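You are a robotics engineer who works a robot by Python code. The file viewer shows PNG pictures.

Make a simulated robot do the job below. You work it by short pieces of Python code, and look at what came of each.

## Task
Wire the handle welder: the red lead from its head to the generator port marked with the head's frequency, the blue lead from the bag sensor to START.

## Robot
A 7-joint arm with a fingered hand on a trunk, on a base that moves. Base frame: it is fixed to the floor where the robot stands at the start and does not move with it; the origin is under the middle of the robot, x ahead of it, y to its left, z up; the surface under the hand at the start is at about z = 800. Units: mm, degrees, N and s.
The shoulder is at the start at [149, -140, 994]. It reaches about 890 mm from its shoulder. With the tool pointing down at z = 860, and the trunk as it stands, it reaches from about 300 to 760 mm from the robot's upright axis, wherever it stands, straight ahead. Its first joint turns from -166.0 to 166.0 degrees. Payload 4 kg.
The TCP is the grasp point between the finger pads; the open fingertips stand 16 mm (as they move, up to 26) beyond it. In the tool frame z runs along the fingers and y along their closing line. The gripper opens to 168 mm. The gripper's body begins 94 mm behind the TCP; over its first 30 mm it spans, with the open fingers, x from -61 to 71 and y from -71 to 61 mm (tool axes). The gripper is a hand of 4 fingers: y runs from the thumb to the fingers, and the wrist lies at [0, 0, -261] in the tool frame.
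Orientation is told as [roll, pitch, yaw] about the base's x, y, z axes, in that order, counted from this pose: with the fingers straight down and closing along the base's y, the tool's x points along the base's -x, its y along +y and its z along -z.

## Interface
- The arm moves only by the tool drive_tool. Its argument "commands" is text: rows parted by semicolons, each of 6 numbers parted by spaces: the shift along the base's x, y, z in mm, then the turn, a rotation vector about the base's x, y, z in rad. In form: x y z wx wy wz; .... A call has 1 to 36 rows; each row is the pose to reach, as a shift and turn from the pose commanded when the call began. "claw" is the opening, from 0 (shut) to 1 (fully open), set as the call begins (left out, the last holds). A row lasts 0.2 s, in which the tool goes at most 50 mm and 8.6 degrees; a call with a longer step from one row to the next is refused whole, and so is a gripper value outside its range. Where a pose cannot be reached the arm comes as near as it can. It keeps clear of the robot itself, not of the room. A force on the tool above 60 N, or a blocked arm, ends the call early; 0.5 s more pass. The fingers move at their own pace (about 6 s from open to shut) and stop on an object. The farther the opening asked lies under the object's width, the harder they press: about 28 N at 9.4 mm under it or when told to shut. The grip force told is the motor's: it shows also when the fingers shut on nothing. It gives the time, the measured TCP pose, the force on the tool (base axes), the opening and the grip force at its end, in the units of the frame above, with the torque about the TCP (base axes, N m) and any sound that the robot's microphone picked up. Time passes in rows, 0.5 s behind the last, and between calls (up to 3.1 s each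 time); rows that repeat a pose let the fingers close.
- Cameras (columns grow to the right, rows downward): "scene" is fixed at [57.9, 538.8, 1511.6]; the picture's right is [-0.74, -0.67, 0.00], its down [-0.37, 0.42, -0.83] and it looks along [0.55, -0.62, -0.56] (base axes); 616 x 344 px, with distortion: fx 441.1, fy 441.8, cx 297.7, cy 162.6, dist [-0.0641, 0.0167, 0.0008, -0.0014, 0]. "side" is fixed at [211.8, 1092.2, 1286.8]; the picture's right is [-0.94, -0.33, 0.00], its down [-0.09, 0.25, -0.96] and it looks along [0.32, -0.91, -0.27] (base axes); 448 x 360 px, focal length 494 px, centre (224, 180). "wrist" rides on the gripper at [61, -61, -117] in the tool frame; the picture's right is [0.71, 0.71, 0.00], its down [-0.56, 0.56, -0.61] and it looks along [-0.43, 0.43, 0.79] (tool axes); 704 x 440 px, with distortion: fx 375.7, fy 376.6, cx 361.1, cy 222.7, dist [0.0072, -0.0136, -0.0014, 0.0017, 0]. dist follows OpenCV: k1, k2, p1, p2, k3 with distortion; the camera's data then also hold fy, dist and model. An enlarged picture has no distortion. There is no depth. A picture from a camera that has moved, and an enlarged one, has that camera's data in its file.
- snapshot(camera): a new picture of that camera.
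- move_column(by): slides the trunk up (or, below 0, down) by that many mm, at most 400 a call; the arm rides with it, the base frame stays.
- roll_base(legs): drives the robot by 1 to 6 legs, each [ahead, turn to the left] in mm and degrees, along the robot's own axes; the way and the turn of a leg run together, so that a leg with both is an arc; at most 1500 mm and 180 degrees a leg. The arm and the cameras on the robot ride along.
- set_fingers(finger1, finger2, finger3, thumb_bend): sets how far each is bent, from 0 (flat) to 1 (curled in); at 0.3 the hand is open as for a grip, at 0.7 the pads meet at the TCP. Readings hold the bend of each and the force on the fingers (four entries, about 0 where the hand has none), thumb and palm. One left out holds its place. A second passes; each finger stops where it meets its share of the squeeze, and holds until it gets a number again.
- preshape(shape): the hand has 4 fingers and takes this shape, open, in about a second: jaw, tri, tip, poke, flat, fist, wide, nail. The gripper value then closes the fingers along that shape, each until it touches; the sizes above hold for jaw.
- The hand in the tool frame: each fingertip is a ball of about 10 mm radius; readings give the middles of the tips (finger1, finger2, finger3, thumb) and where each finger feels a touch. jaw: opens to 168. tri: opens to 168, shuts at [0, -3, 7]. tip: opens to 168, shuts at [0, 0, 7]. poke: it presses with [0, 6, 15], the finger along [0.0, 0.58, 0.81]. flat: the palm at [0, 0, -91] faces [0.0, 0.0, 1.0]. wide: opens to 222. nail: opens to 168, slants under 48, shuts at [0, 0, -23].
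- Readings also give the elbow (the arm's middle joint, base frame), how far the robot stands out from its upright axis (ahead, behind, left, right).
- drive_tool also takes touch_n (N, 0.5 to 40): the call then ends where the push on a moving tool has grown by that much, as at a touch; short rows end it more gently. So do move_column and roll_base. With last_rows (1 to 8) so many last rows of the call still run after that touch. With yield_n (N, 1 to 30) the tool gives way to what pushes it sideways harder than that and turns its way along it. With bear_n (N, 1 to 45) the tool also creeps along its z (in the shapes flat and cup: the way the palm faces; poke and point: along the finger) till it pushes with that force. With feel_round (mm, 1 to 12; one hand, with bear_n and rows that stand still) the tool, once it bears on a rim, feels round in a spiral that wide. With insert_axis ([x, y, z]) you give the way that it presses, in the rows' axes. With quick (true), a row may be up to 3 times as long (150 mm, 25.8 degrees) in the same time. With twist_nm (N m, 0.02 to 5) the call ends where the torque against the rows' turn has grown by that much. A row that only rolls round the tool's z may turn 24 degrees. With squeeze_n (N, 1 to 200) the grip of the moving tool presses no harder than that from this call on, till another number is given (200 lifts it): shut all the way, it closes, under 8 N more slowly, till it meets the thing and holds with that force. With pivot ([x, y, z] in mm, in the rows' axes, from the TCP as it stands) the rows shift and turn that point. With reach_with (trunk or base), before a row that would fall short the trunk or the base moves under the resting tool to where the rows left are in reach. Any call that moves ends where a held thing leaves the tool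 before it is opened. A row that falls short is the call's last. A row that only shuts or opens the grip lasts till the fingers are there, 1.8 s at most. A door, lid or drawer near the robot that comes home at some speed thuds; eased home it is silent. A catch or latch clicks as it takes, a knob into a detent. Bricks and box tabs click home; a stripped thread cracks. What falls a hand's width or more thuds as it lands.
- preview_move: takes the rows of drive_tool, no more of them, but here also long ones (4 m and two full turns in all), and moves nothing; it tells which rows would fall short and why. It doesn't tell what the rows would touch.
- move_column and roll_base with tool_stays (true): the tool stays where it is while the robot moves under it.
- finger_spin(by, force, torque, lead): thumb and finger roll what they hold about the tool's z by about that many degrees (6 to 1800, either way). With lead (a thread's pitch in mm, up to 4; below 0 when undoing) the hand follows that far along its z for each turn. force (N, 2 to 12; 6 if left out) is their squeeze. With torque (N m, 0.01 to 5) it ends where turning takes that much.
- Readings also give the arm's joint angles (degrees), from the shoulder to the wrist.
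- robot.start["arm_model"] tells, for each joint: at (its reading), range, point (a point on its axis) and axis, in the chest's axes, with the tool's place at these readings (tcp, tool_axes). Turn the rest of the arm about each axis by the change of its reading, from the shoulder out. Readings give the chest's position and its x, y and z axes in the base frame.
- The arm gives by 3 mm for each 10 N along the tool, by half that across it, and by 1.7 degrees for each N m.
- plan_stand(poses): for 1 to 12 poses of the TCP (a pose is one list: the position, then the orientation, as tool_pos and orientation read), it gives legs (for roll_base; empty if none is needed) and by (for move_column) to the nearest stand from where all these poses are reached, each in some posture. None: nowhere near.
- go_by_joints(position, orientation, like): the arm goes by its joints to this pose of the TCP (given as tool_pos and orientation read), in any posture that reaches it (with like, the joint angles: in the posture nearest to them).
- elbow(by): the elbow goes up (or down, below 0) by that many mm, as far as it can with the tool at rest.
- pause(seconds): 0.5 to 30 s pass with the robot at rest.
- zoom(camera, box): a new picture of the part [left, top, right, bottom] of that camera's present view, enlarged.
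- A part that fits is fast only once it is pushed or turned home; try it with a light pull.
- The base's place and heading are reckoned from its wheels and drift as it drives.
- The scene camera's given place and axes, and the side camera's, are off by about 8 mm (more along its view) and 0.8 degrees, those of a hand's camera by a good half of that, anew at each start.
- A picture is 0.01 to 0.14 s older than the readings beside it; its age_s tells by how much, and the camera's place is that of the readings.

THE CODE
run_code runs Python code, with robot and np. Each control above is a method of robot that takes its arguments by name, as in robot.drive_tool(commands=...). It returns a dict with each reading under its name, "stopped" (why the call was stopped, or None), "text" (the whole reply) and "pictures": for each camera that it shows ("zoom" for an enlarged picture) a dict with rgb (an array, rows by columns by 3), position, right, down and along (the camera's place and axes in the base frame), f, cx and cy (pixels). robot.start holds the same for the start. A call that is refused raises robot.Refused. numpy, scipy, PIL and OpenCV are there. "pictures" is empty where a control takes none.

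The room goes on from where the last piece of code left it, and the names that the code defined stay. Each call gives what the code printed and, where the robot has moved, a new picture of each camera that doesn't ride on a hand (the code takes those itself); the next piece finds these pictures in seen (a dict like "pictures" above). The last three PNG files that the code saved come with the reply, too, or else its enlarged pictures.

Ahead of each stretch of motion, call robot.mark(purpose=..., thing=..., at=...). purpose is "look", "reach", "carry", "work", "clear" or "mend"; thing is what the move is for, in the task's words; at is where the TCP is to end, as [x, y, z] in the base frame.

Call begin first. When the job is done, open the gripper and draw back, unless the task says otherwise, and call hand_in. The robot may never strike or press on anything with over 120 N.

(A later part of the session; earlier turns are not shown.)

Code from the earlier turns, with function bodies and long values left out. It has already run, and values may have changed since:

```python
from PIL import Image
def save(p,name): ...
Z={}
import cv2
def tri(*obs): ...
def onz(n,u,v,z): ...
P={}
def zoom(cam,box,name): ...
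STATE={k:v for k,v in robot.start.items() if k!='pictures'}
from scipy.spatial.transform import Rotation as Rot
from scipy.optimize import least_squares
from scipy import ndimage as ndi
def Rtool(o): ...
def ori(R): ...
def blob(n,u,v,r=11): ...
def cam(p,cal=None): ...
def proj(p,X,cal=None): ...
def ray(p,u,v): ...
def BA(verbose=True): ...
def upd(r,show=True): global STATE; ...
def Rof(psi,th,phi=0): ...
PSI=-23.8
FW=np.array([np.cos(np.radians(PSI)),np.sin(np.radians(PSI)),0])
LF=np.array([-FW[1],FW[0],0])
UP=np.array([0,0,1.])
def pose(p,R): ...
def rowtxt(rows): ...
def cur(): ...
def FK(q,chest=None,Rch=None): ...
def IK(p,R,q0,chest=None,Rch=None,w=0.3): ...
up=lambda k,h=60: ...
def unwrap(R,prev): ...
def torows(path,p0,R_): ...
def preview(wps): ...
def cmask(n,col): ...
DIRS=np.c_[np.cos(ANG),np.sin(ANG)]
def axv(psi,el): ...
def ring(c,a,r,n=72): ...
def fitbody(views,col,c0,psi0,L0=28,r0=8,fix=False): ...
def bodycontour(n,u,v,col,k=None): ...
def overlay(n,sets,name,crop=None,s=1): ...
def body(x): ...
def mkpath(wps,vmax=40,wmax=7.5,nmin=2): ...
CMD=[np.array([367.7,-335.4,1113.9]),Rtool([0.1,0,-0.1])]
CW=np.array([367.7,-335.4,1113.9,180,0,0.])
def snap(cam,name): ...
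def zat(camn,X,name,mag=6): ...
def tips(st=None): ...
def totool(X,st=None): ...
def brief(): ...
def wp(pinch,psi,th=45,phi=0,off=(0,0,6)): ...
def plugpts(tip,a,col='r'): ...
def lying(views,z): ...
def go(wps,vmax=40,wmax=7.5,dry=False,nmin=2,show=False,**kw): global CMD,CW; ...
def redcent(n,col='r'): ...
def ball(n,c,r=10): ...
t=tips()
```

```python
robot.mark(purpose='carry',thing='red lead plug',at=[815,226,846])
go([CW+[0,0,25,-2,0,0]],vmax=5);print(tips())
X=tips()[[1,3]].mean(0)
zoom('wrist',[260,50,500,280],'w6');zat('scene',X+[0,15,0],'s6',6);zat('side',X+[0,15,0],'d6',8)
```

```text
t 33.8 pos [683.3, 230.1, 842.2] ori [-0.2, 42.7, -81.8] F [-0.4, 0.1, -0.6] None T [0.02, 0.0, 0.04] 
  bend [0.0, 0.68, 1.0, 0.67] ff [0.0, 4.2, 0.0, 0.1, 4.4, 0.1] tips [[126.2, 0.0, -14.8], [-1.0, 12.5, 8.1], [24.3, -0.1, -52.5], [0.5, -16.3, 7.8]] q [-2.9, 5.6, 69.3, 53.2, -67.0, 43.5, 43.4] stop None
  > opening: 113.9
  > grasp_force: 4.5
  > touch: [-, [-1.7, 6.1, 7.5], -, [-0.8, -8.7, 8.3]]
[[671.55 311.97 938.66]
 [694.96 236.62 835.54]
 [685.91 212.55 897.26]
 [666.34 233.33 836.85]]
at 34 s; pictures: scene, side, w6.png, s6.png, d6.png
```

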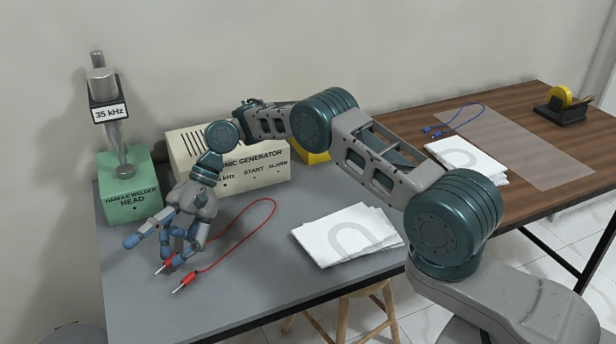

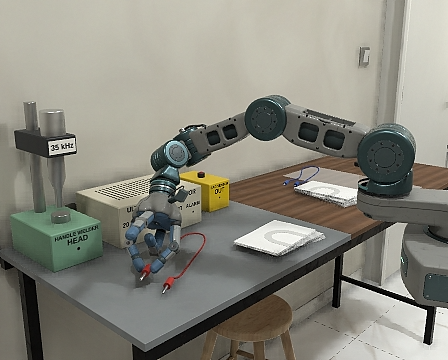

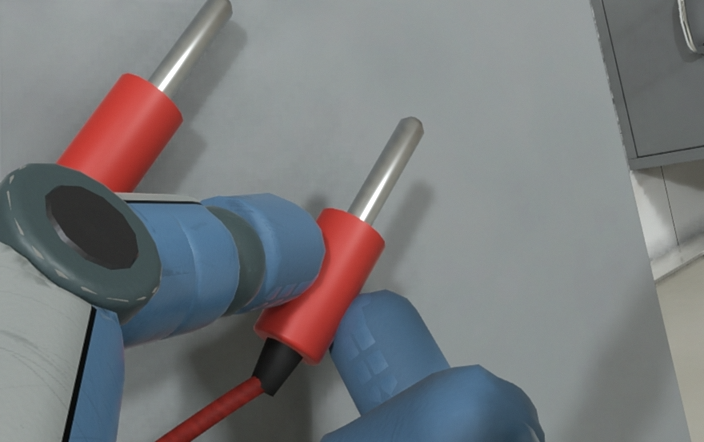

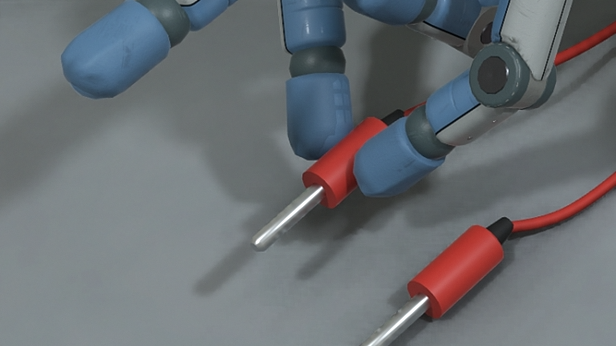

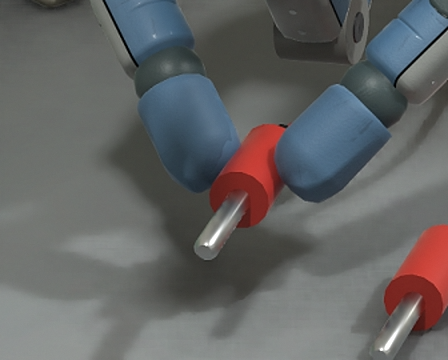

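```python
G={}
for nm,o in {'tip':[('w6',416,121),('s6',258,245),('d6',204,253)],'face':[('s6',319,191),('d6',238,201),('w6',357,229)],'boot':[('w6',263,386),('s6',401,114)],'th':[('s6',383,166),('d6',313,164),('w6',272,250)],'f2':[('s6',316,130),('d6',198,154),('w6',378,338)]}.items():
    X,e=tri(*o);G[nm]=totool(X);print(nm,X,G[nm],e)
a=G['tip']-G['boot'];a/=np.linalg.norm(a);print(a,np.degrees(np.arctan2(a[2],a[0])),np.degrees(np.arcsin(a[1])))
def wpfor(tipw,tip_t,a_t,phi,el=0,psi=None):
    R=Rof(PSI,43,phi);want=axv(PSI if psi is None else psi,el);have=R@a_t
    ax=np.cross(have,want);R=Rot.from_rotvec(ax/np.linalg.norm(ax)*np.arcsin(np.linalg.norm(ax))).as_matrix()@R
    s=least_squares(lambda x:Rot.from_matrix(Rof(*x)@R.T).as_rotvec(),[PSI,43,phi])
    return np.r_[np.array(tipw)-R@tip_t,s.x]
w=wpfor(P['head']-22*FW,G['tip'],a,16);print(w)
go([[735,238,865,37,43,5],w,w+np.r_[52*FW,0,0,0]],dry=True)
```

```text
tip [671.62 278.68 831.81] [29.51 -4.49 41.39] [0.27 0.48 0.42]
face [677.12 250.96 832.11] [ 8.98 -3.06 22.03] [0.55 0.27 0.34]
boot [683.31 212.38 834.43] [-18.16  -2.54  -6.18] [0.09 0.09]
th [665.3  232.11 836.58] [ -0.46 -17.51   7.28] [0.36 0.36 0.11]
f2 [696.26 237.13 836.34] [-0.22 13.85  7.72] [0.91 0.21 0.78]
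[ 0.71 -0.03  0.71] 44.939468000904135 -1.6567798881726798
[803.27 225.92 848.12 -25.52  44.46  16.02]
20 every row is in reach
fingertips at the last pose, as now bent (base frame): [[910.0, 147.0, 944.0], [850.0, 193.0, 841.0], [826.0, 200.0, 901.0], [862.0, 218.0, 849.0]]
at 34 s; pictures: scene, side
```

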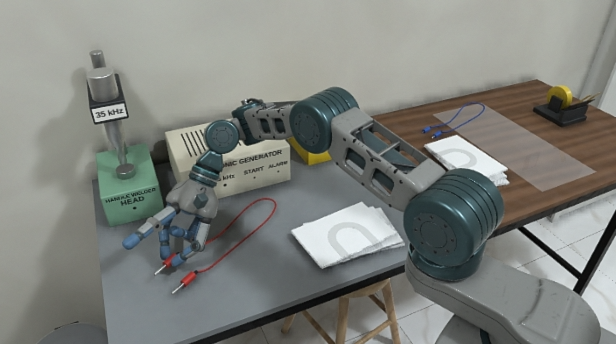

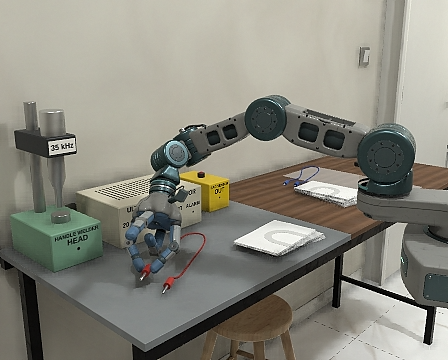

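```python
go([[735,238,860,37,43,5],w],vmax=25,wmax=6)
def look(tag,X,mag=6):
    zoom('wrist',[290,20,540,270],'w'+tag);zat('scene',X,'s'+tag,mag);zat('side',X,'d'+tag,mag+1)
look('7',P['head']-30*FW)
```

```text
t 38.9 pos [802.9, 225.8, 849.0] ori [-22.0, 42.3, 139.3] F [-0.4, -0.9, -0.1] None T [0.03, 0.04, 0.03] 
  bend [0.0, 0.68, 1.0, 0.67] ff [0.1, 4.4, 0.1, 0.0, 4.5, 0.0] tips [[126.2, 0.0, -14.8], [-1.0, 12.5, 8.1], [24.3, -0.1, -52.5], [0.5, -16.3, 7.8]] q [-41.9, 19.4, 53.2, 82.1, 22.8, 2.5, 134.6] stop None
  > opening: 113.8
  > grasp_force: 4.5
  > touch: [-, [-2.1, 6.0, 8.1], -, [-0.8, -9.9, 7.7]]
at 39 s; pictures: scene, side, w7.png, s7.png, d7.png
```

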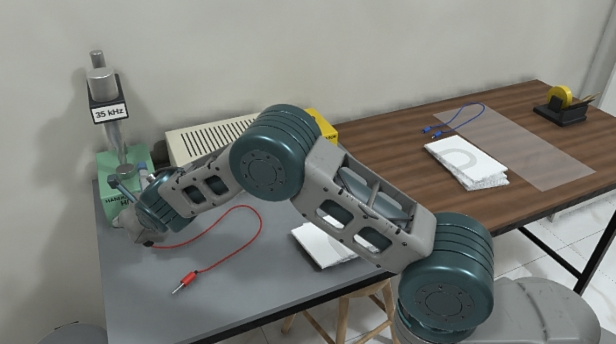

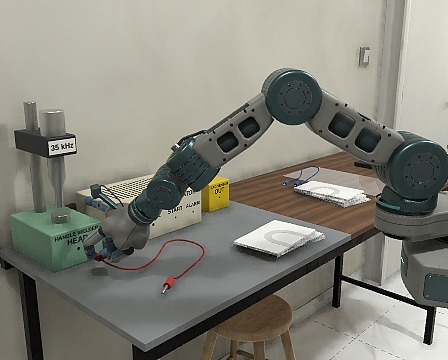

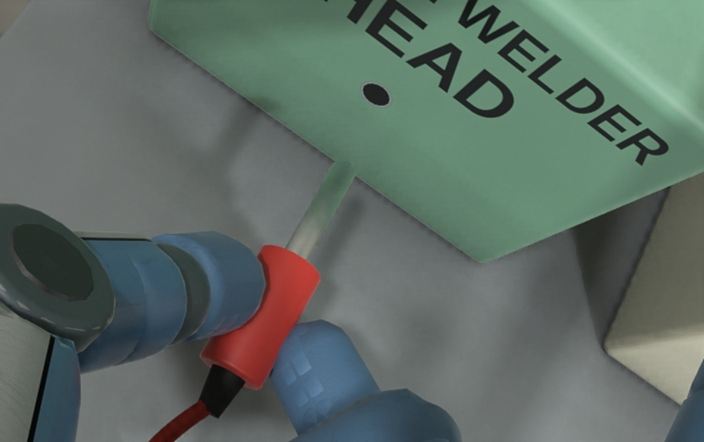

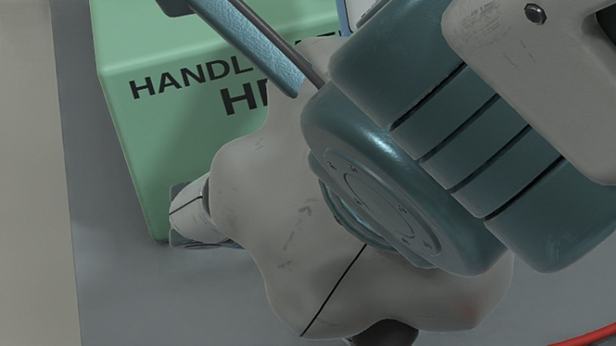

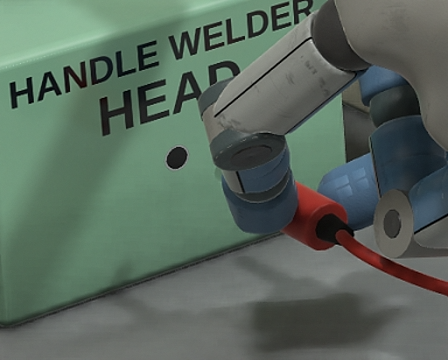

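```python
DIM={'r':(28.8,3.1,28.7,7.5),'b':(14,1.75,28,6.3)}
def plugpts(tip,a,col='r'):
    pl,pr,L,r=DIM[col]
    return np.r_[[tip],ring(tip-a*2,a,pr,12),ring(tip-a*pl,a,r,24),ring(tip-a*(pl+L),a,r,24),[tip-a*(pl+L+10)]]
def tow(x,st=None):
    st=st or STATE
    return np.array(st['tool_pos'])+np.array(x)@Rtool(st['orientation']).T
GT=G['tip'];GA=a
hw=blob('w7',376,94,22);hd=blob('d7',176,158,16);print(hw,proj('w7',P['head']),hd,proj('d7',P['head']),tri(hw,hd),P['head'])
zoom('wrist',[335,45,475,215],'w7z')
for i,(n,cr,s) in enumerate([('w7z',[150,0,550,440],2),('d7',[140,100,400,300],4)]):
    overlay(n,[tow(plugpts(GT,GA)),ring(P['head'],FW,3.6,16)],'o%d.png'%i,cr,s)
overlay('w6',[tow(plugpts(GT,GA),Z['w6']['state'])],'o2.png',[200,90,480,420],2.5)
print(Z['w7']['position'],tow([61,-61,-117]),Z['w6']['position'],tow([61,-61,-117],Z['w6']['state']))
```

```text
('w7', np.float64(375.68818039560045), np.float64(94.12876715413107)) [377.45  82.62] ('d7', np.float64(176.48039815236484), np.float64(157.51018151063693)) [176.49 157.73] (array([869.48, 202.29, 841.12]), array([1.27, 1.27])) [871.48 201.57 840.83]
[775.5 263.4 987.4] [778.4  263.67 987.19] [626.3 186.4 968.8] [628.27 187.15 969.71]
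at 39 s; pictures: o0.png, o1.png, o2.png
```

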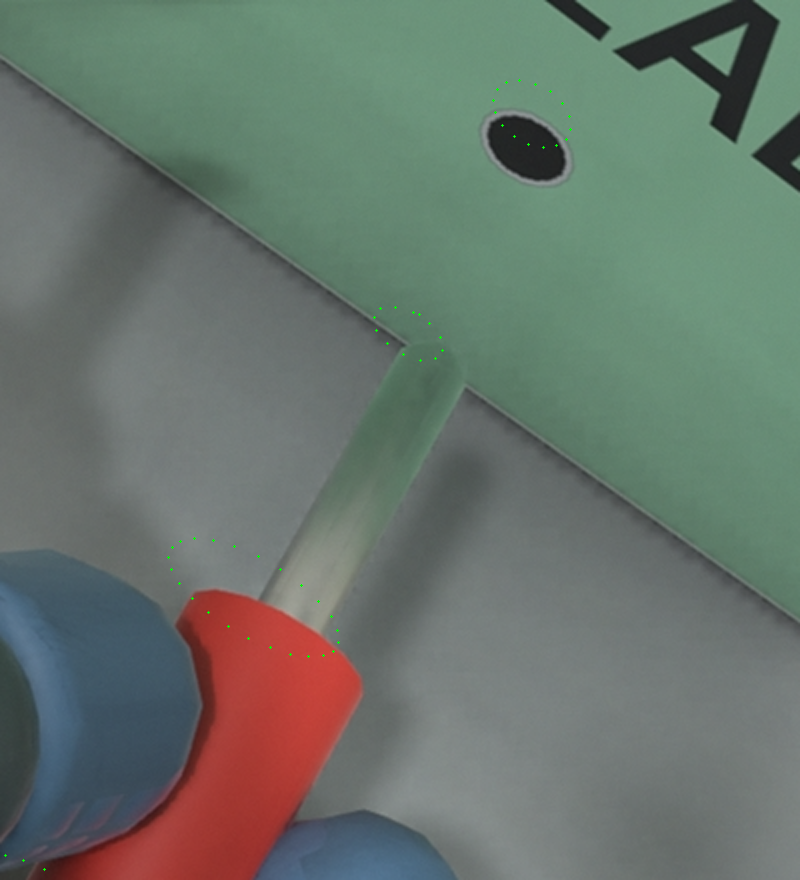

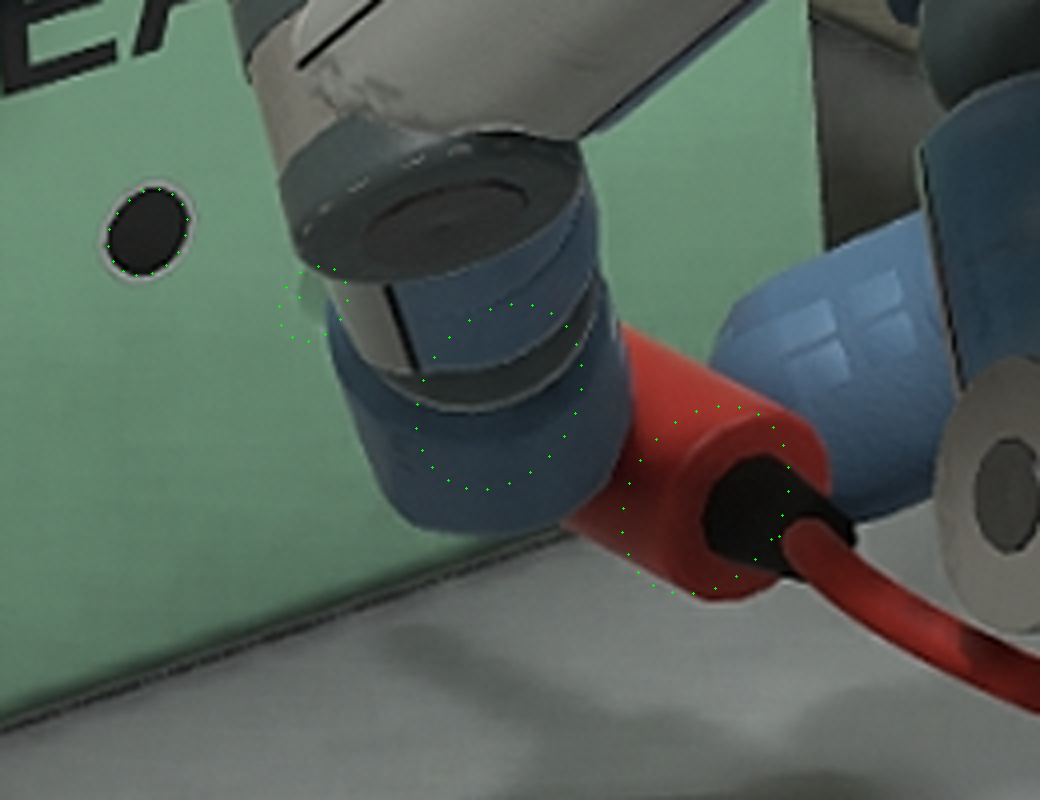

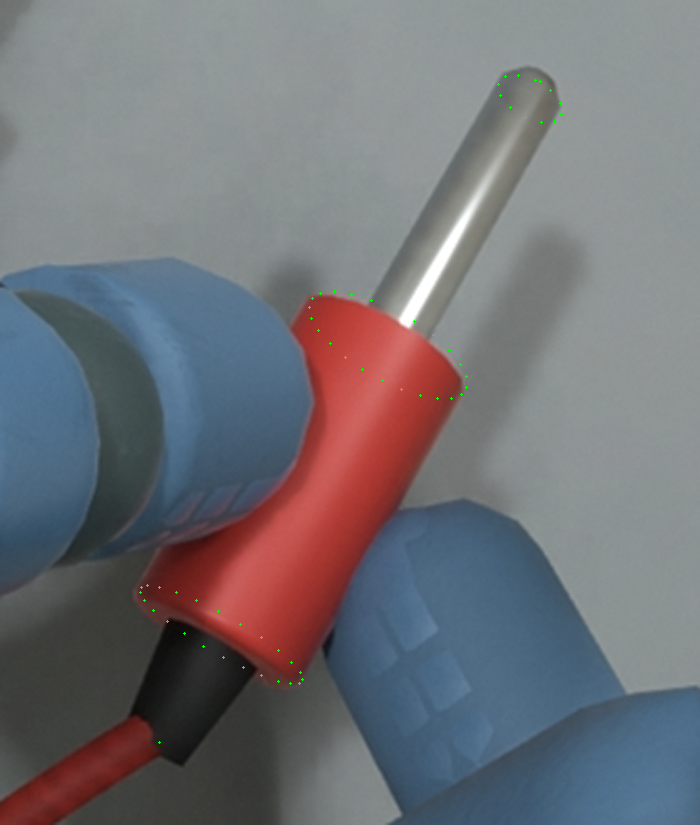

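```python
def rawcam(p):
    Rc=np.c_[p['right'],p['down'],p['along']];U,_,Vt=np.linalg.svd(Rc);return np.array(p['position'],float),U@Vt
for n in ['w0','w1','w1a','w2','w2a','w3','w4','w4a','w5a','w5b','w6','w7','w7z']:
    o,Rc=rawcam(Z[n]);st=Z[n]['state'];Rt=Rtool(st['orientation'])
    print(n,totool(o,st),np.degrees(Rot.from_matrix(Rt.T@Rc).as_rotvec()),o)
print(CMD[0],CMD[0]+CMD[1]@np.array([61.6,-61,-116.8]))
```

```text
w0 [  61.59  -60.6  -116.81] [-35.78 -14.89  43.17] [ 306.  -396.1 1230.6]
w1 [  60.62  -62.54 -115.68] [-35.91 -14.88  43.45] [ 619.1  157.5 1008.9]
w1a [  60.62  -62.54 -115.68] [-35.91 -14.88  43.45] [ 619.1  157.5 1008.9]
w2 [  60.23  -62.06 -118.07] [-35.91 -14.93  43.32] [619.3 180.7 959.9]
w2a [  60.23  -62.06 -118.07] [-35.91 -14.93  43.32] [619.3 180.7 959.9]
w3 [  62.3   -61.13 -116.83] [-36.04 -14.87  43.48] [618.8 180.1 943.8]
w4 [  60.7   -60.95 -116.86] [-36.06 -14.78  43.36] [620.3 179.6 943.3]
w4a [  60.39  -62.54 -117.14] [-36.   -15.02  43.27] [623.9 176.2 944.8]
w5a [  61.66  -63.17 -116.73] [-36.09 -14.94  43.29] [626.7 186.  944.7]
w5b [  61.15  -61.74 -116.44] [-35.88 -14.84  43.34] [627.3 185.4 944.6]
w6 [  60.04  -63.06 -116.64] [-35.9  -14.8   43.29] [626.3 186.4 968.8]
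w7 [  59.65  -59.63 -119.19] [-35.87 -14.78  43.36] [775.5 263.4 987.4]
w7z [  59.65  -59.63 -119.19] [-35.87 -14.78  43.36] [775.5 263.4 987.4]
[803.27 225.92 848.12] [779.33 263.63 986.55]
at 39 s; pictures: none, as the robot has not moved
```

```python
def cylpts(tip,a,s0,s1,r,ch=0.5):
    return np.r_[ring(tip-a*s0,a,r-ch,48),ring(tip-a*(s0+ch),a,r,48),ring(tip-a*(s1-ch),a,r,48),ring(tip-a*s1,a,r-ch,48)]
def parts(x,dim):
    pl,pr,L,r=dim;a=axv(x[3],x[4]);tip=x[:3]
    return {'body':cylpts(tip,a,pl,pl+L,r,0.4),'pin':cylpts(tip,a,1.0,pl,pr,0.01)}
def hullsamples(uv,step=4):
    h=cv2.convexHull(uv.astype(np.float32))[:,0,:].astype(float);c=h.mean(0)
    h=np.r_[h,h[:1]];d=np.linalg.norm(np.diff(h,axis=0),axis=1);s=np.r_[0,np.cumsum(d)]
    t=np.arange(0,s[-1],step);i=np.clip(np.searchsorted(s,t,side='right')-1,0,len(d)-1)
    e=(h[i+1]-h[i])/d[i,None];p=h[i]+e*(t-s[i])[:,None];n=np.c_[e[:,1],-e[:,0]];n*=np.sign(((p-c)*n).sum(1))[:,None]
    return p,n
def edges(n,x,dim,col,off,rngmm,pin=True,pinmin=3):
    p=Z[n];im=cv2.GaussianBlur(p['rgb'].astype(np.float32),(0,0),0.8);m=cmask(n,col).astype(np.float32)
    sc=p['f']/np.linalg.norm(cam(p)[0]-x[:3]);K=max(2.5,rngmm*sc);ts=np.arange(-K-3,K+3.01,0.5);out=[]
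    pa=parts(x,dim);a=axv(x[3],x[4])
    bh=cv2.convexHull(proj(n,pa['body']-off).astype(np.float32))
    for part in (['body','pin'] if pin else ['body']):
        q,nr=hullsamples(proj(n,pa[part]-off),max(2,sc*0.7))
        if part=='pin':
            A,B=proj(n,np.array([x[:3]-a*pinmin,x[:3]-a*(dim[0]-1)])-off);e=(B-A)/np.linalg.norm(B-A)
            k=(np.abs(nr@e)<0.15)&((q-A)@e>0)&np.array([cv2.pointPolygonTest(bh,(float(u),float(v)),True)<-3 for u,v in q]);q,nr=q[k],nr[k]
            if not len(q): continue
        S=(q[:,None,:]+nr[:,None,:]*ts[None,:,None]).astype(np.float32)
        I=cv2.remap(im,S[...,0],S[...,1],cv2.INTER_LINEAR,borderMode=cv2.BORDER_REPLICATE);M=cv2.remap(m,S[...,0],S[...,1],cv2.INTER_LINEAR,borderMode=cv2.BORDER_REPLICATE)
        g=np.linalg.norm(np.gradient(I,axis=1),axis=2);gg=g.copy()
        if part=='body': gg*=(np.roll(M,6,1)>0.9)&(np.roll(M,-6,1)<0.1)
        gg[:,:6]=0;gg[:,-6:]=0
        j=gg.argmax(1);ii=np.arange(len(j));ok=gg[ii,j]>2.5
        j=np.clip(j,1,len(ts)-2);y0,y1,y2=g[ii,j-1],g[ii,j],g[ii,j+1];dl=np.clip(0.5*(y0-y2)/(y0-2*y1+y2-1e-9),-1,1)
        e=q+nr*(ts[j]+0.5*dl)[:,None]
        if ok.any(): out.append((n,part,e[ok],nr[ok],sc))
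    return out
def fitplug(views,x0,col='r',hole=None,holeobs=(),freedim=False,rngs=(2.5,1.2,0.6,0.5),nopin=(),extra=(),draw=True,pinmin=3,sig=1.2):
    # unknowns: tip, heading, elevation, shift of the wrist camera, sizes
    x=np.r_[x0[:5],x0[5:8] if len(x0)>5 else np.zeros(3),DIM[col]]
    def off(n,x): return x[5:8] if Z[n]['cam']=='wrist' else np.zeros(3)
    for rg in rngs:
        E=sum([edges(n,x[:5],x[8:],col,off(n,x),rg,n not in nopin,pinmin) for n in views],[]) if rg else []
        def f(x):
            pa=parts(x[:5],x[8:]);r=[]
            for n,part,e,nr,sc in E:
                d=((proj(n,pa[part]-off(n,x))@nr.T).max(0)-(e*nr).sum(1))/sc
                c=0.12 if rg<1 else rg/4
                r.append(np.sign(d)*np.sqrt(np.log1p((d/c)**2))*c/0.25)
            for n,u,v in holeobs: r.append((proj(n,hole-off(n,x))-[u,v])/0.3)
            for n,u,v,s in extra: r.append((proj(n,x[:3]-s*axv(x[3],x[4])-off(n,x))-[u,v])/1.5)
            r.append(x[5:8]/sig);r.append((x[8:]-DIM[col])/(2 if freedim else 0.01));r.append((x[:5]-x0[:5])/10)
            return np.concatenate(r)
        s=least_squares(f,x,x_scale=1.0,diff_step=None,max_nfev=25);x=s.x
    sd=np.sqrt(np.diag(np.linalg.inv(s.jac.T@s.jac)))
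    if draw:
        for i,n in enumerate(views[:3]):
            pa=parts(x[:5],x[8:]);uv=proj(n,np.r_[pa['body'],pa['pin']]-off(n,x))
            if hole is not None: uv=np.r_[uv,[proj(n,hole-off(n,x))]]
            H,W=Z[n]['rgb'].shape[:2];lo=np.clip(uv.min(0)-30,0,[W-20,H-20]).astype(int);hi=np.clip(uv.max(0)+30,20,[W,H]).astype(int)
            k=min(5,640/max(hi-lo));im=cv2.resize(Z[n]['rgb'][lo[1]:hi[1],lo[0]:hi[0]],None,fx=k,fy=k,interpolation=cv2.INTER_CUBIC)
            for part in pa:
                for q in hullsamples(proj(n,pa[part]-off(n,x)),7/k)[0]: cv2.circle(im,tuple(int(round(v)) for v in (q-lo+.5)*k-.5),1,(255,255,0),-1)
            Image.fromarray(im).save('fit%d.png'%i)
    print('tip',x[:3],'psi,el',x[3:5],'camoff',x[5:8],'dim',x[8:] if freedim else '','sd',sd[:5],[(n,p,len(e)) for n,p,e,_,_ in E])
    return x
x6=fitplug(['w6','s6','d6'],np.array([671.6,278.7,831.8,100,-2]),freedim=True,extra=[('w6',416,121,0.5),('s6',258,245,0.5),('d6',204,253,0)])
x2=fitplug(['w2a','s2','d2','d','f'],np.r_[P['r1tip'],96.5,0],freedim=True,extra=[('d',153,222,.5),('f',67,318,0)],draw=False)
```

```text
tip [672.13 279.33 831.39] psi,el [99.99 -1.56] camoff [-0.09 -0.2   0.6 ] dim [29.32  0.53 29.41  7.58] sd [0.24 0.33 0.29 0.22 0.33] [('w6', 'body', 98), ('w6', 'pin', 64), ('s6', 'body', 87), ('s6', 'pin', 66), ('d6', 'body', 73), ('d6', 'pin', 21)]
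tip [669.23 278.76 806.25] psi,el [97.73 -2.29] camoff [-1.18 -0.88  1.84] dim [27.96  0.01 29.88  7.84] sd [0.22 0.47 0.27 0.2  0.3 ] [('w2a', 'body', 102), ('w2a', 'pin', 54), ('s2', 'body', 75), ('s2', 'pin', 53), ('d2', 'body', 98), ('d2', 'pin', 22), ('d', 'body', 121), ('d', 'pin', 60), ('f', 'body', 78), ('f', 'pin', 17)]
at 39 s; pictures: fit0.png, fit1.png, fit2.png
```

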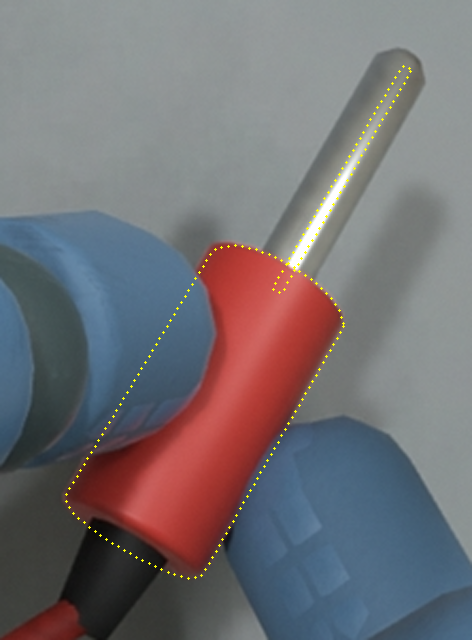

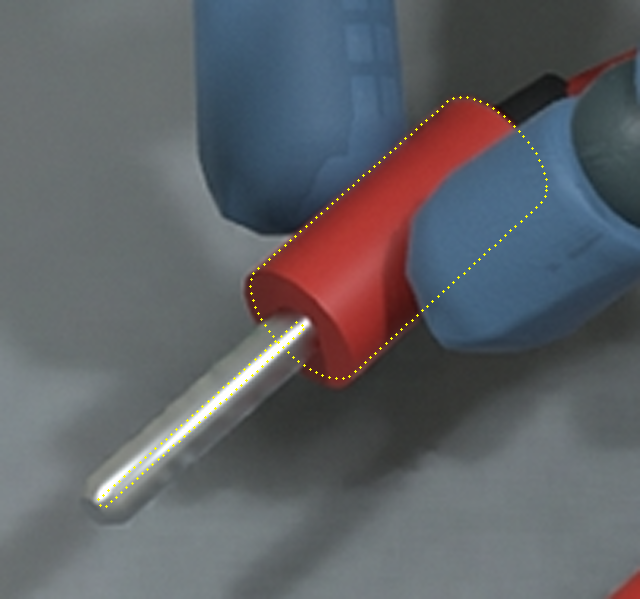

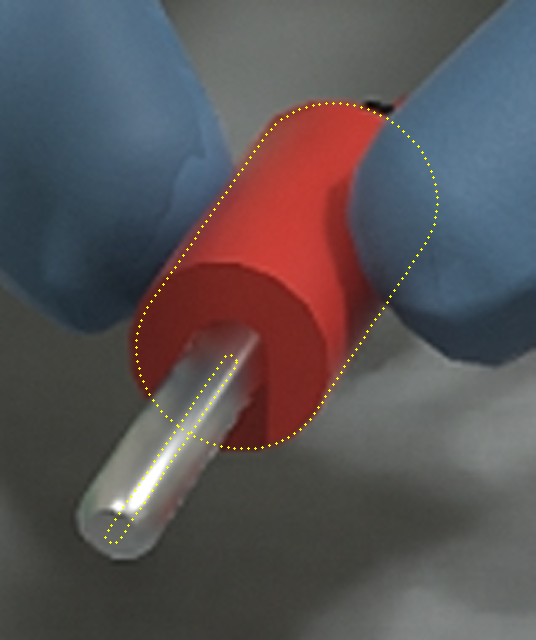

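```python
_edges=edges
def edges(n,x,dim,col,off,rngmm,pin=True,pinmin=3):
    return _edges(n,x,dim,col,off,rngmm,pin and rngmm<0.7 and Z[n]['cam']=='wrist',pinmin)
x6=fitplug(['w6','s6','d6'],np.array([671.6,278.7,831.8,100,-2]),freedim=True,extra=[('w6',412,126,1),('s6',259,244,0.5),('d6',204,253,0)],draw=False)
x2=fitplug(['w2a','s2','d2','d','f'],np.r_[P['r1tip'],96.5,0],freedim=True,extra=[('d',154,222,.5),('f',67,318,0)],draw=False)
x3=fitplug(['w5b','s5b','d5b'][1:],np.r_[628,274,808.5,93,0],freedim=True,extra=[('s5b',318,320,.5),('d5b',340,294,0)],draw=False)
```

```text
tip [671.9  278.91 831.66] psi,el [100.8   -1.05] camoff [-0.15 -0.27  1.72] dim [28.49  3.05 29.82  7.65] sd [0.2  0.31 0.3  0.23 0.42] [('w6', 'body', 97), ('w6', 'pin', 62), ('s6', 'body', 87), ('d6', 'body', 74)]
tip [668.84 279.01 807.06] psi,el [98.26 -1.02] camoff [-1.14 -0.89  1.79] dim [28.27  3.08 29.86  7.9 ] sd [0.23 0.48 0.32 0.22 0.41] [('w2a', 'body', 101), ('w2a', 'pin', 51), ('s2', 'body', 75), ('d2', 'body', 97), ('d', 'body', 121), ('f', 'body', 76)]
tip [627.02 272.79 807.84] psi,el [98.32 -0.52] camoff [-0. -0.  0.] dim [27.69  3.1  30.14  7.69] sd [0.29 0.52 0.47 0.31 0.65] [('s5b', 'body', 129), ('d5b', 'body', 94)]
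at 39 s; pictures: none, as the robot has not moved
```

```python
DIM['r']=(28.4,3.12,30,7.75)
A=onz('w7',152,33,800.8);B=onz('w7',480,262,800.8);d=A-B;print(A,B,np.degrees(np.arctan2(d[1],d[0]))-90)
A=onz('d7',3,326,800.8);B=onz('d7',280,234,800.8);d=A-B;print(A,B,np.degrees(np.arctan2(d[1],d[0]))-90)
A=onz('a',220,303,800.8);B=onz('a',386,261,800.8);d=A-B;print(A,B,np.degrees(np.arctan2(d[1],d[0]))-90)
def rel(x,hole):
    d=x[:3]-hole;print('tip rel hole fwd,left,up',np.array([d@FW,d@LF,d[2]]),'dpsi',round(x[3]-PSI,2),'el',round(x[4],2))
x7=fitplug(['w7','d7','w7z'],np.r_[P['head']-24*FW-2*LF,PSI,0,1.5,-1,0],hole=P['head'],holeobs=[hw]);rel(x7,P['head'])
def incam(x,n):
    o,Rc=cam(Z[n]);return (x[:3]-x[5:8]-o)@Rc,axv(x[3],x[4])@Rc
print(incam(x6,'w6'),incam(x7,'w7'))
```

```text
[894.96 256.03 800.8 ] [845.99 143.71 800.8 ] -23.555745817731065
[901.7  255.39 800.8 ] [859.02 165.95 800.8 ] -25.51036117819349
[899.55 254.05 800.8 ] [848.51 144.07 800.8 ] -24.894501874919854
tip [849.48 208.45 841.96] psi,el [-23.48   1.18] camoff [1.22 1.04 2.97] dim  sd [0.12 0.13 0.19 0.07 0.23] [('w7', 'body', 98), ('w7', 'pin', 52), ('d7', 'body', 62), ('w7z', 'body', 68), ('w7z', 'pin', 48)]
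tip rel hole fwd,left,up [-22.91  -2.59   1.13] dpsi 0.32 el 1.18
(array([ 21.76, -46.13, 161.42]), array([ 0.48, -0.85,  0.21])) (array([ 21.71, -46.13, 162.84]), array([ 0.48, -0.85,  0.22]))
at 39 s; pictures: fit0.png, fit1.png, fit2.png
```

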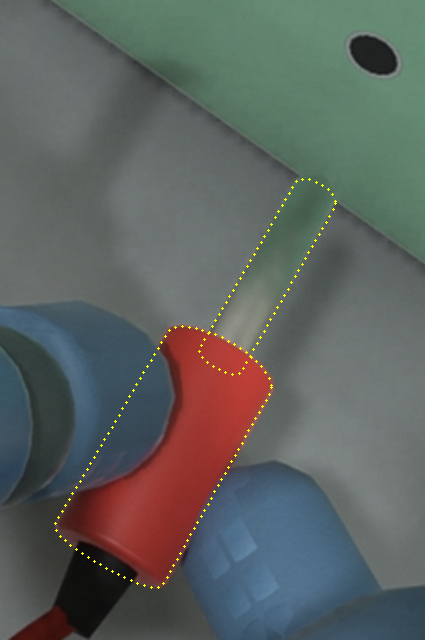

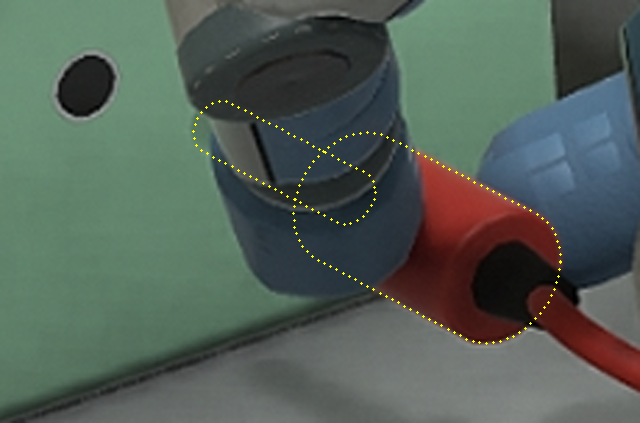

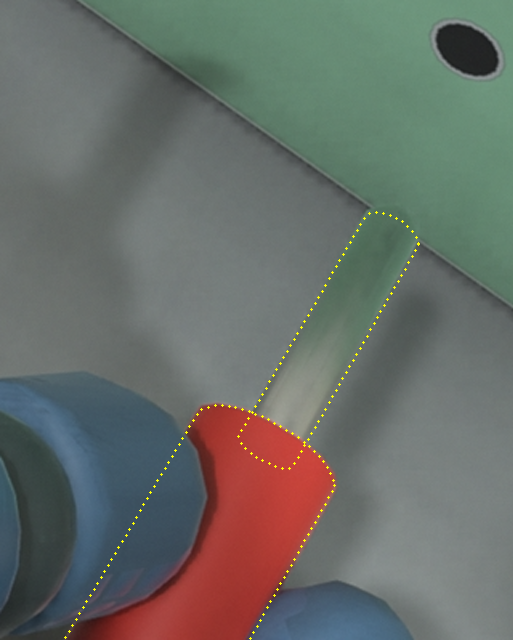

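```python
def adj(f,l,u,dpsi=0,dele=0,piv=None,base=None):
    b=CW if base is None else base
    p=b[:3].copy();R=Rof(*b[3:]);piv=p if piv is None else np.array(piv)
    D=Rot.from_rotvec(np.radians(dpsi*UP-dele*LF)).as_matrix()
    p=piv+D@(p-piv)+f*FW+l*LF+u*UP;R=D@R
    s=least_squares(lambda x:Rot.from_matrix(Rof(*x)@R.T).as_rotvec(),b[3:])
    return np.r_[p,s.x]
def holepx(n,H,off=np.zeros(3),rad=3.6):
    u,v=proj(n,H-off);sc=Z[n]['f']/np.linalg.norm(cam(Z[n])[0]-H)
    g=cv2.GaussianBlur(Z[n]['rgb'].astype(np.float32).max(2),(0,0),rad*sc*0.4);k=int(4*sc)
    u0,v0=max(0,int(u)-k),max(0,int(v)-k);s=g[v0:int(v)+k+1,u0:int(u)+k+1];j,i=np.unravel_index(s.argmin(),s.shape)
    return blob(n,u0+i,v0+j,int(rad*sc*1.45)+2)
go([adj(19.5,2.6,-1.1,-0.5,-1.0,x7[:3])],vmax=8)
look('8',P['head']-20*FW);zoom('wrist',[335,70,475,240],'w8')
```

```text
t 40.3 pos [821.3, 221.1, 849.0] ori [-21.3, 41.5, 139.2] F [0.3, 0.3, -1.0] None T [-0.06, 0.0, 0.0] 
  bend [0.0, 0.68, 1.0, 0.67] ff [0.0, 4.3, 0.0, 0.0, 4.5, 0.1] tips [[126.2, 0.0, -14.8], [-1.0, 12.5, 8.1], [24.3, -0.1, -52.5], [0.5, -16.3, 7.8]] q [-39.5, 17.8, 56.2, 75.1, 22.4, 6.9, 132.9] stop None
  > opening: 113.8
  > grasp_force: 4.0
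  > touch: [-, [-1.8, 5.7, 7.9], -, [-1.4, -8.4, 7.4]]
at 40 s; pictures: scene, side, s8.png, d8.png, w8.png
```

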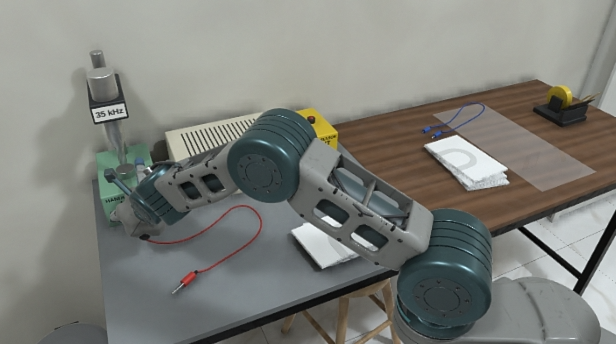

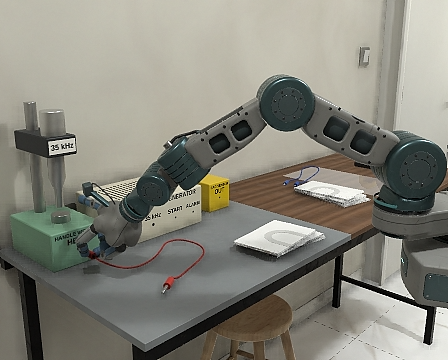

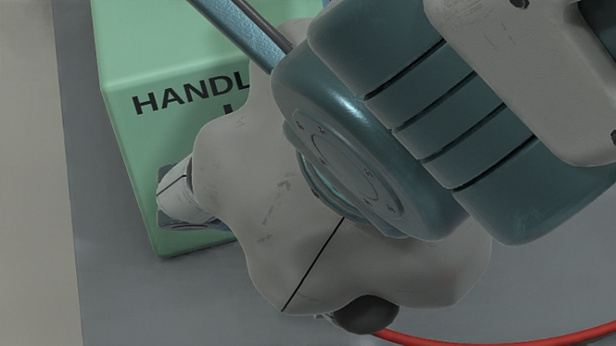

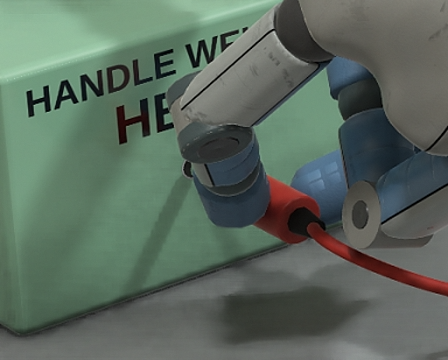

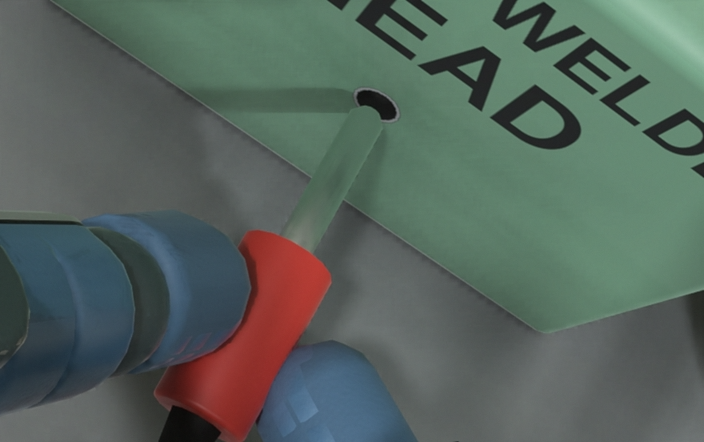

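```python
def holepart(n,H,u,v,rad=3.45,verbose=False):
    # centre of a port that the pin partly hides: from the far part of its dark outline
    g=Z[n]['rgb'].astype(np.float32).max(2);sc=Z[n]['f']/np.linalg.norm(cam(Z[n])[0]-H);r=int(rad*sc*1.9)
    s=cv2.resize(g[v-r:v+r+1,u-r:u+r+1],None,fx=4,fy=4,interpolation=cv2.INTER_LINEAR)
    lo=np.percentile(s[4*r-4:4*r+5,4*r-4:4*r+5],20);m=s<(lo+np.median(s))/2
    lab,_=ndi.label(m);yy,xx=np.nonzero(lab==lab[4*r+2,4*r+2]);q=np.c_[(xx+.5)/4-.5+u-r,(yy+.5)/4-.5+v-r]
    c=proj(n,H);e=proj(n,H+5*FW)-c;e/=np.linalg.norm(e);D=DIRS[DIRS@e>-0.05]
    sup=((proj(n,ring(H,FW,rad))-c)@D.T).max(0);obs=(q@D.T).max(0)
    sol=np.linalg.lstsq(np.c_[D,sup],obs,rcond=None)[0]
    print('hole',sol[:2],'radius',round(sol[2]*rad,2));return (n,sol[0],sol[1])
holepart('w7',P['head'],376,94);print(hw)
h8=holepart('w8',P['head'],381,99)
x8=fitplug(['w8','d8'],np.r_[P['head']-3.5*FW,PSI,0,0,0,0],hole=P['head'],holeobs=[h8],rngs=(0,2.5,1.2,.6,.5));rel(x8,P['head']);print(incam(x8,'w8'))
```

```text
hole [375.28  94.74] radius 3.65
('w7', np.float64(375.68818039560045), np.float64(94.12876715413107))
hole [375.48 105.33] radius 3.68
tip [869.34 202.73 840.87] psi,el [-23.34   0.47] camoff [ 1.8  -0.05  1.39] dim  sd [0.12 0.1  0.21 0.13 0.26] [('w8', 'body', 91), ('w8', 'pin', 54), ('d8', 'body', 65)]
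tip rel hole fwd,left,up [-2.43  0.2   0.04] dpsi 0.46 el 0.47
(array([ 21.57, -46.18, 161.72]), array([ 0.48, -0.85,  0.21]))
at 40 s; pictures: fit0.png, fit1.png
```

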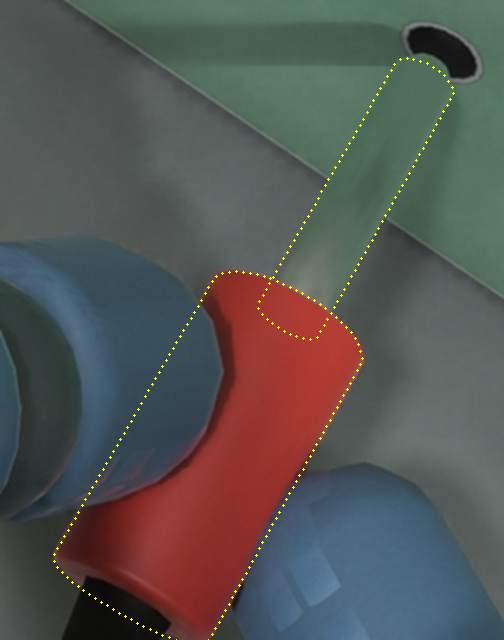

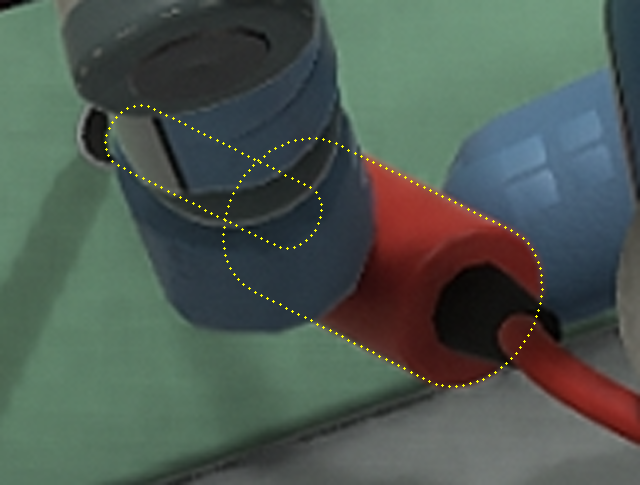

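```python
robot.mark(purpose='work',thing='red lead plug into HEAD port',at=[float(v) for v in CW[:3]+31*FW])
go([adj(16,-0.2,0)],vmax=1.6,touch_n=2.5)
zat('side',P['head']-20*FW,'d9',7);zoom('wrist',[335,70,475,240],'w9')
```

```text
STOPPED stopped in row 12: the force on the tool changed by as much as was asked; the commanded pose now lies on the row's line, as far along as the tool got
t 43.2 pos [833.8, 215.6, 849.3] ori [-21.4, 41.5, 139.2] F [-1.2, 0.1, 0.5] None T [0.0, 0.01, 0.02] 
  bend [0.0, 0.68, 1.0, 0.67] ff [0.0, 4.7, 0.0, 0.0, 4.5, 0.0] tips [[126.2, 0.0, -14.8], [-1.0, 12.5, 8.1], [24.3, -0.1, -52.5], [0.5, -16.3, 7.8]] q [-38.0, 17.0, 58.2, 71.4, 22.0, 8.5, 131.8] stop stopped in row 12: the force on the tool changed by as much as was asked; the commanded pose now lies on the row's line, as far along as the tool got
  > opening: 113.9
  > grasp_force: 4.8
  > touch: [-, [-1.9, 5.8, 8.2], -, [-1.4, -9.0, 8.0]]
  > stopped in row 12: the force on the tool changed by as much as was asked; the commanded pose now lies on the row's line, as far along as the tool got
at 43 s; pictures: scene, side, d9.png, w9.png
```

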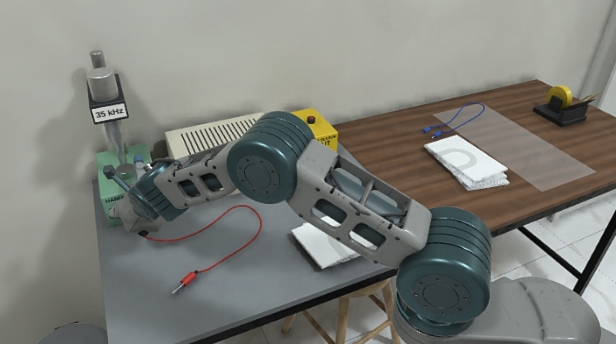

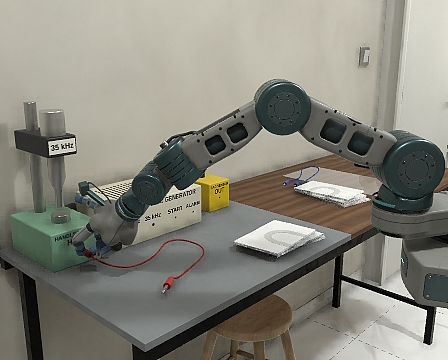

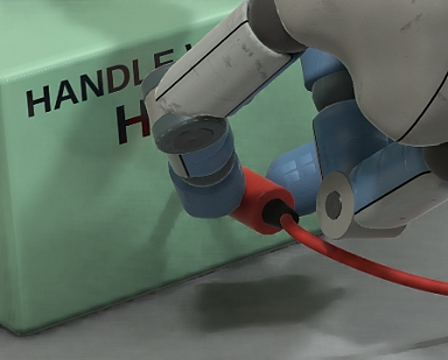

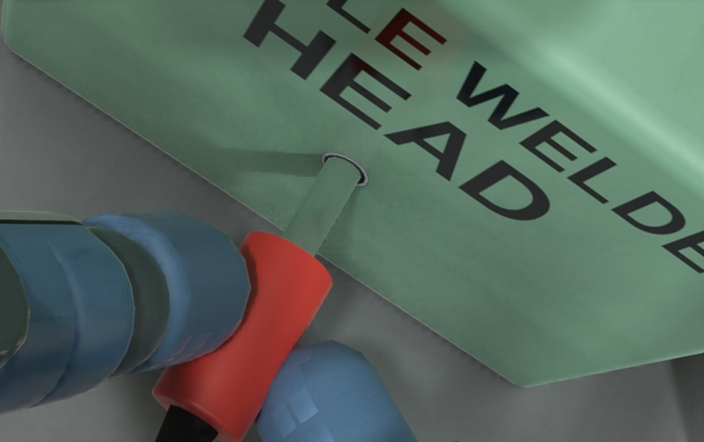

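```python
go([adj(19,0,0)],vmax=1.8,touch_n=5)
zat('side',P['head']-20*FW,'d9',7);zoom('wrist',[335,70,475,240],'w9')
```

```text
STOPPED stopped in row 9: the force on the tool changed by as much as was asked; the commanded pose now lies on the row's line, as far along as the tool got
t 45.5 pos [840.1, 211.9, 848.2] ori [-21.2, 41.4, 139.7] F [-0.4, -0.2, 1.4] None T [0.02, -0.02, 0.04] 
  bend [0.0, 0.69, 1.0, 0.67] ff [0.1, 4.1, 0.0, 0.1, 4.7, 0.0] tips [[126.2, 0.0, -14.8], [-0.5, 11.7, 7.2], [24.3, -0.1, -52.5], [-0.5, -15.2, 5.9]] q [-37.1, 16.5, 59.0, 69.5, 21.7, 9.5, 131.0] stop stopped in row 9: the force on the tool changed by as much as was asked; the commanded pose now lies on the row's line, as far along as the tool got
  > opening: 113.8
  > grasp_force: 4.4
  > touch: [-, [-1.5, 6.5, 8.0], -, [-1.5, -8.7, 8.7]]
  > stopped in row 9: the force on the tool changed by as much as was asked; the commanded pose now lies on the row's line, as far along as the tool got
at 46 s; pictures: scene, side, d9.png, w9.png
```

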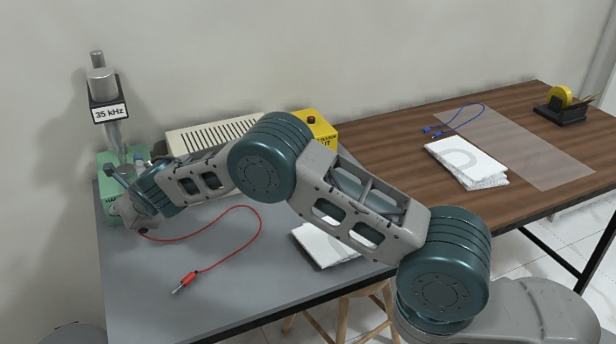

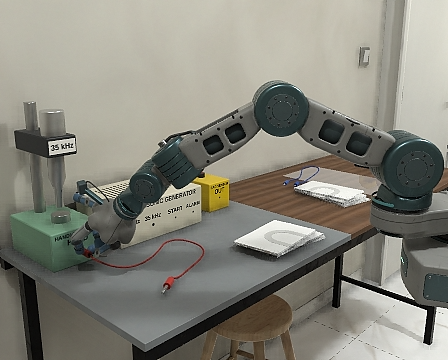

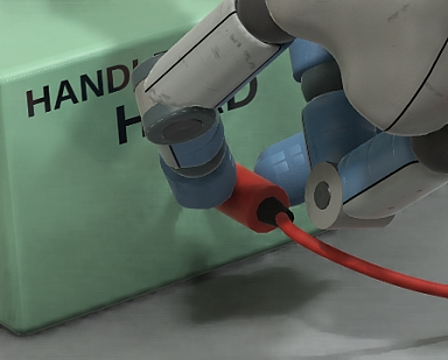

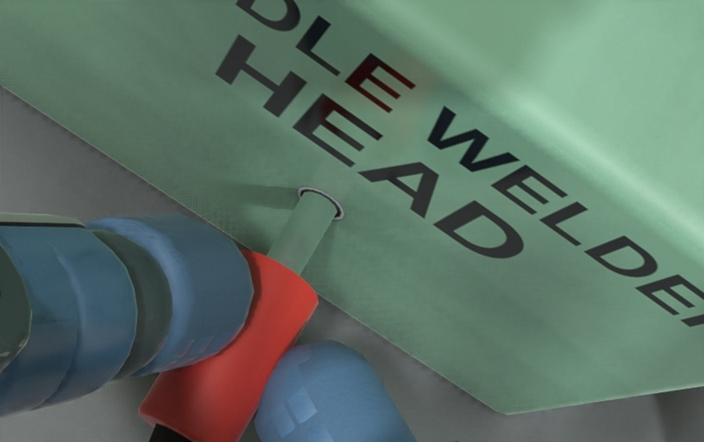

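```python
zoom('wrist',[320,90,460,260],'w9')
x9=fitplug(['w9','d9'],np.r_[P['head']+14.5*FW,PSI,0,0,0,0],rngs=(2.5,1.2,.6,.5),pinmin=18);rel(x9,P['head'])
def relp(X,H): 
    d=np.array(X)-H;return np.stack([d@FW,d@LF,d[...,2]],-1)
print(relp(tips()[[1,3]],P['head']),relp(CMD[0]+CMD[1]@np.array([0,0,7]),P['head']),CW)
```

```text
tip [885.34 193.76 839.9 ] psi,el [-24.7    1.62] camoff [ 0.77 -1.01  3.21] dim  sd [0.73 1.   0.59 0.18 0.26] [('w9', 'body', 105), ('w9', 'pin', 17), ('d9', 'body', 72)]
tip rel hole fwd,left,up [15.83 -1.55 -0.93] dpsi -0.9 el 1.62
[[-28.66 -13.12  -1.17]
 [-28.61  12.53   7.04]] [-28.03  -2.01   2.47] [840.1  211.9  848.2  -26.31  43.42  15.98]
at 46 s; pictures: w9.png, fit0.png, fit1.png
```

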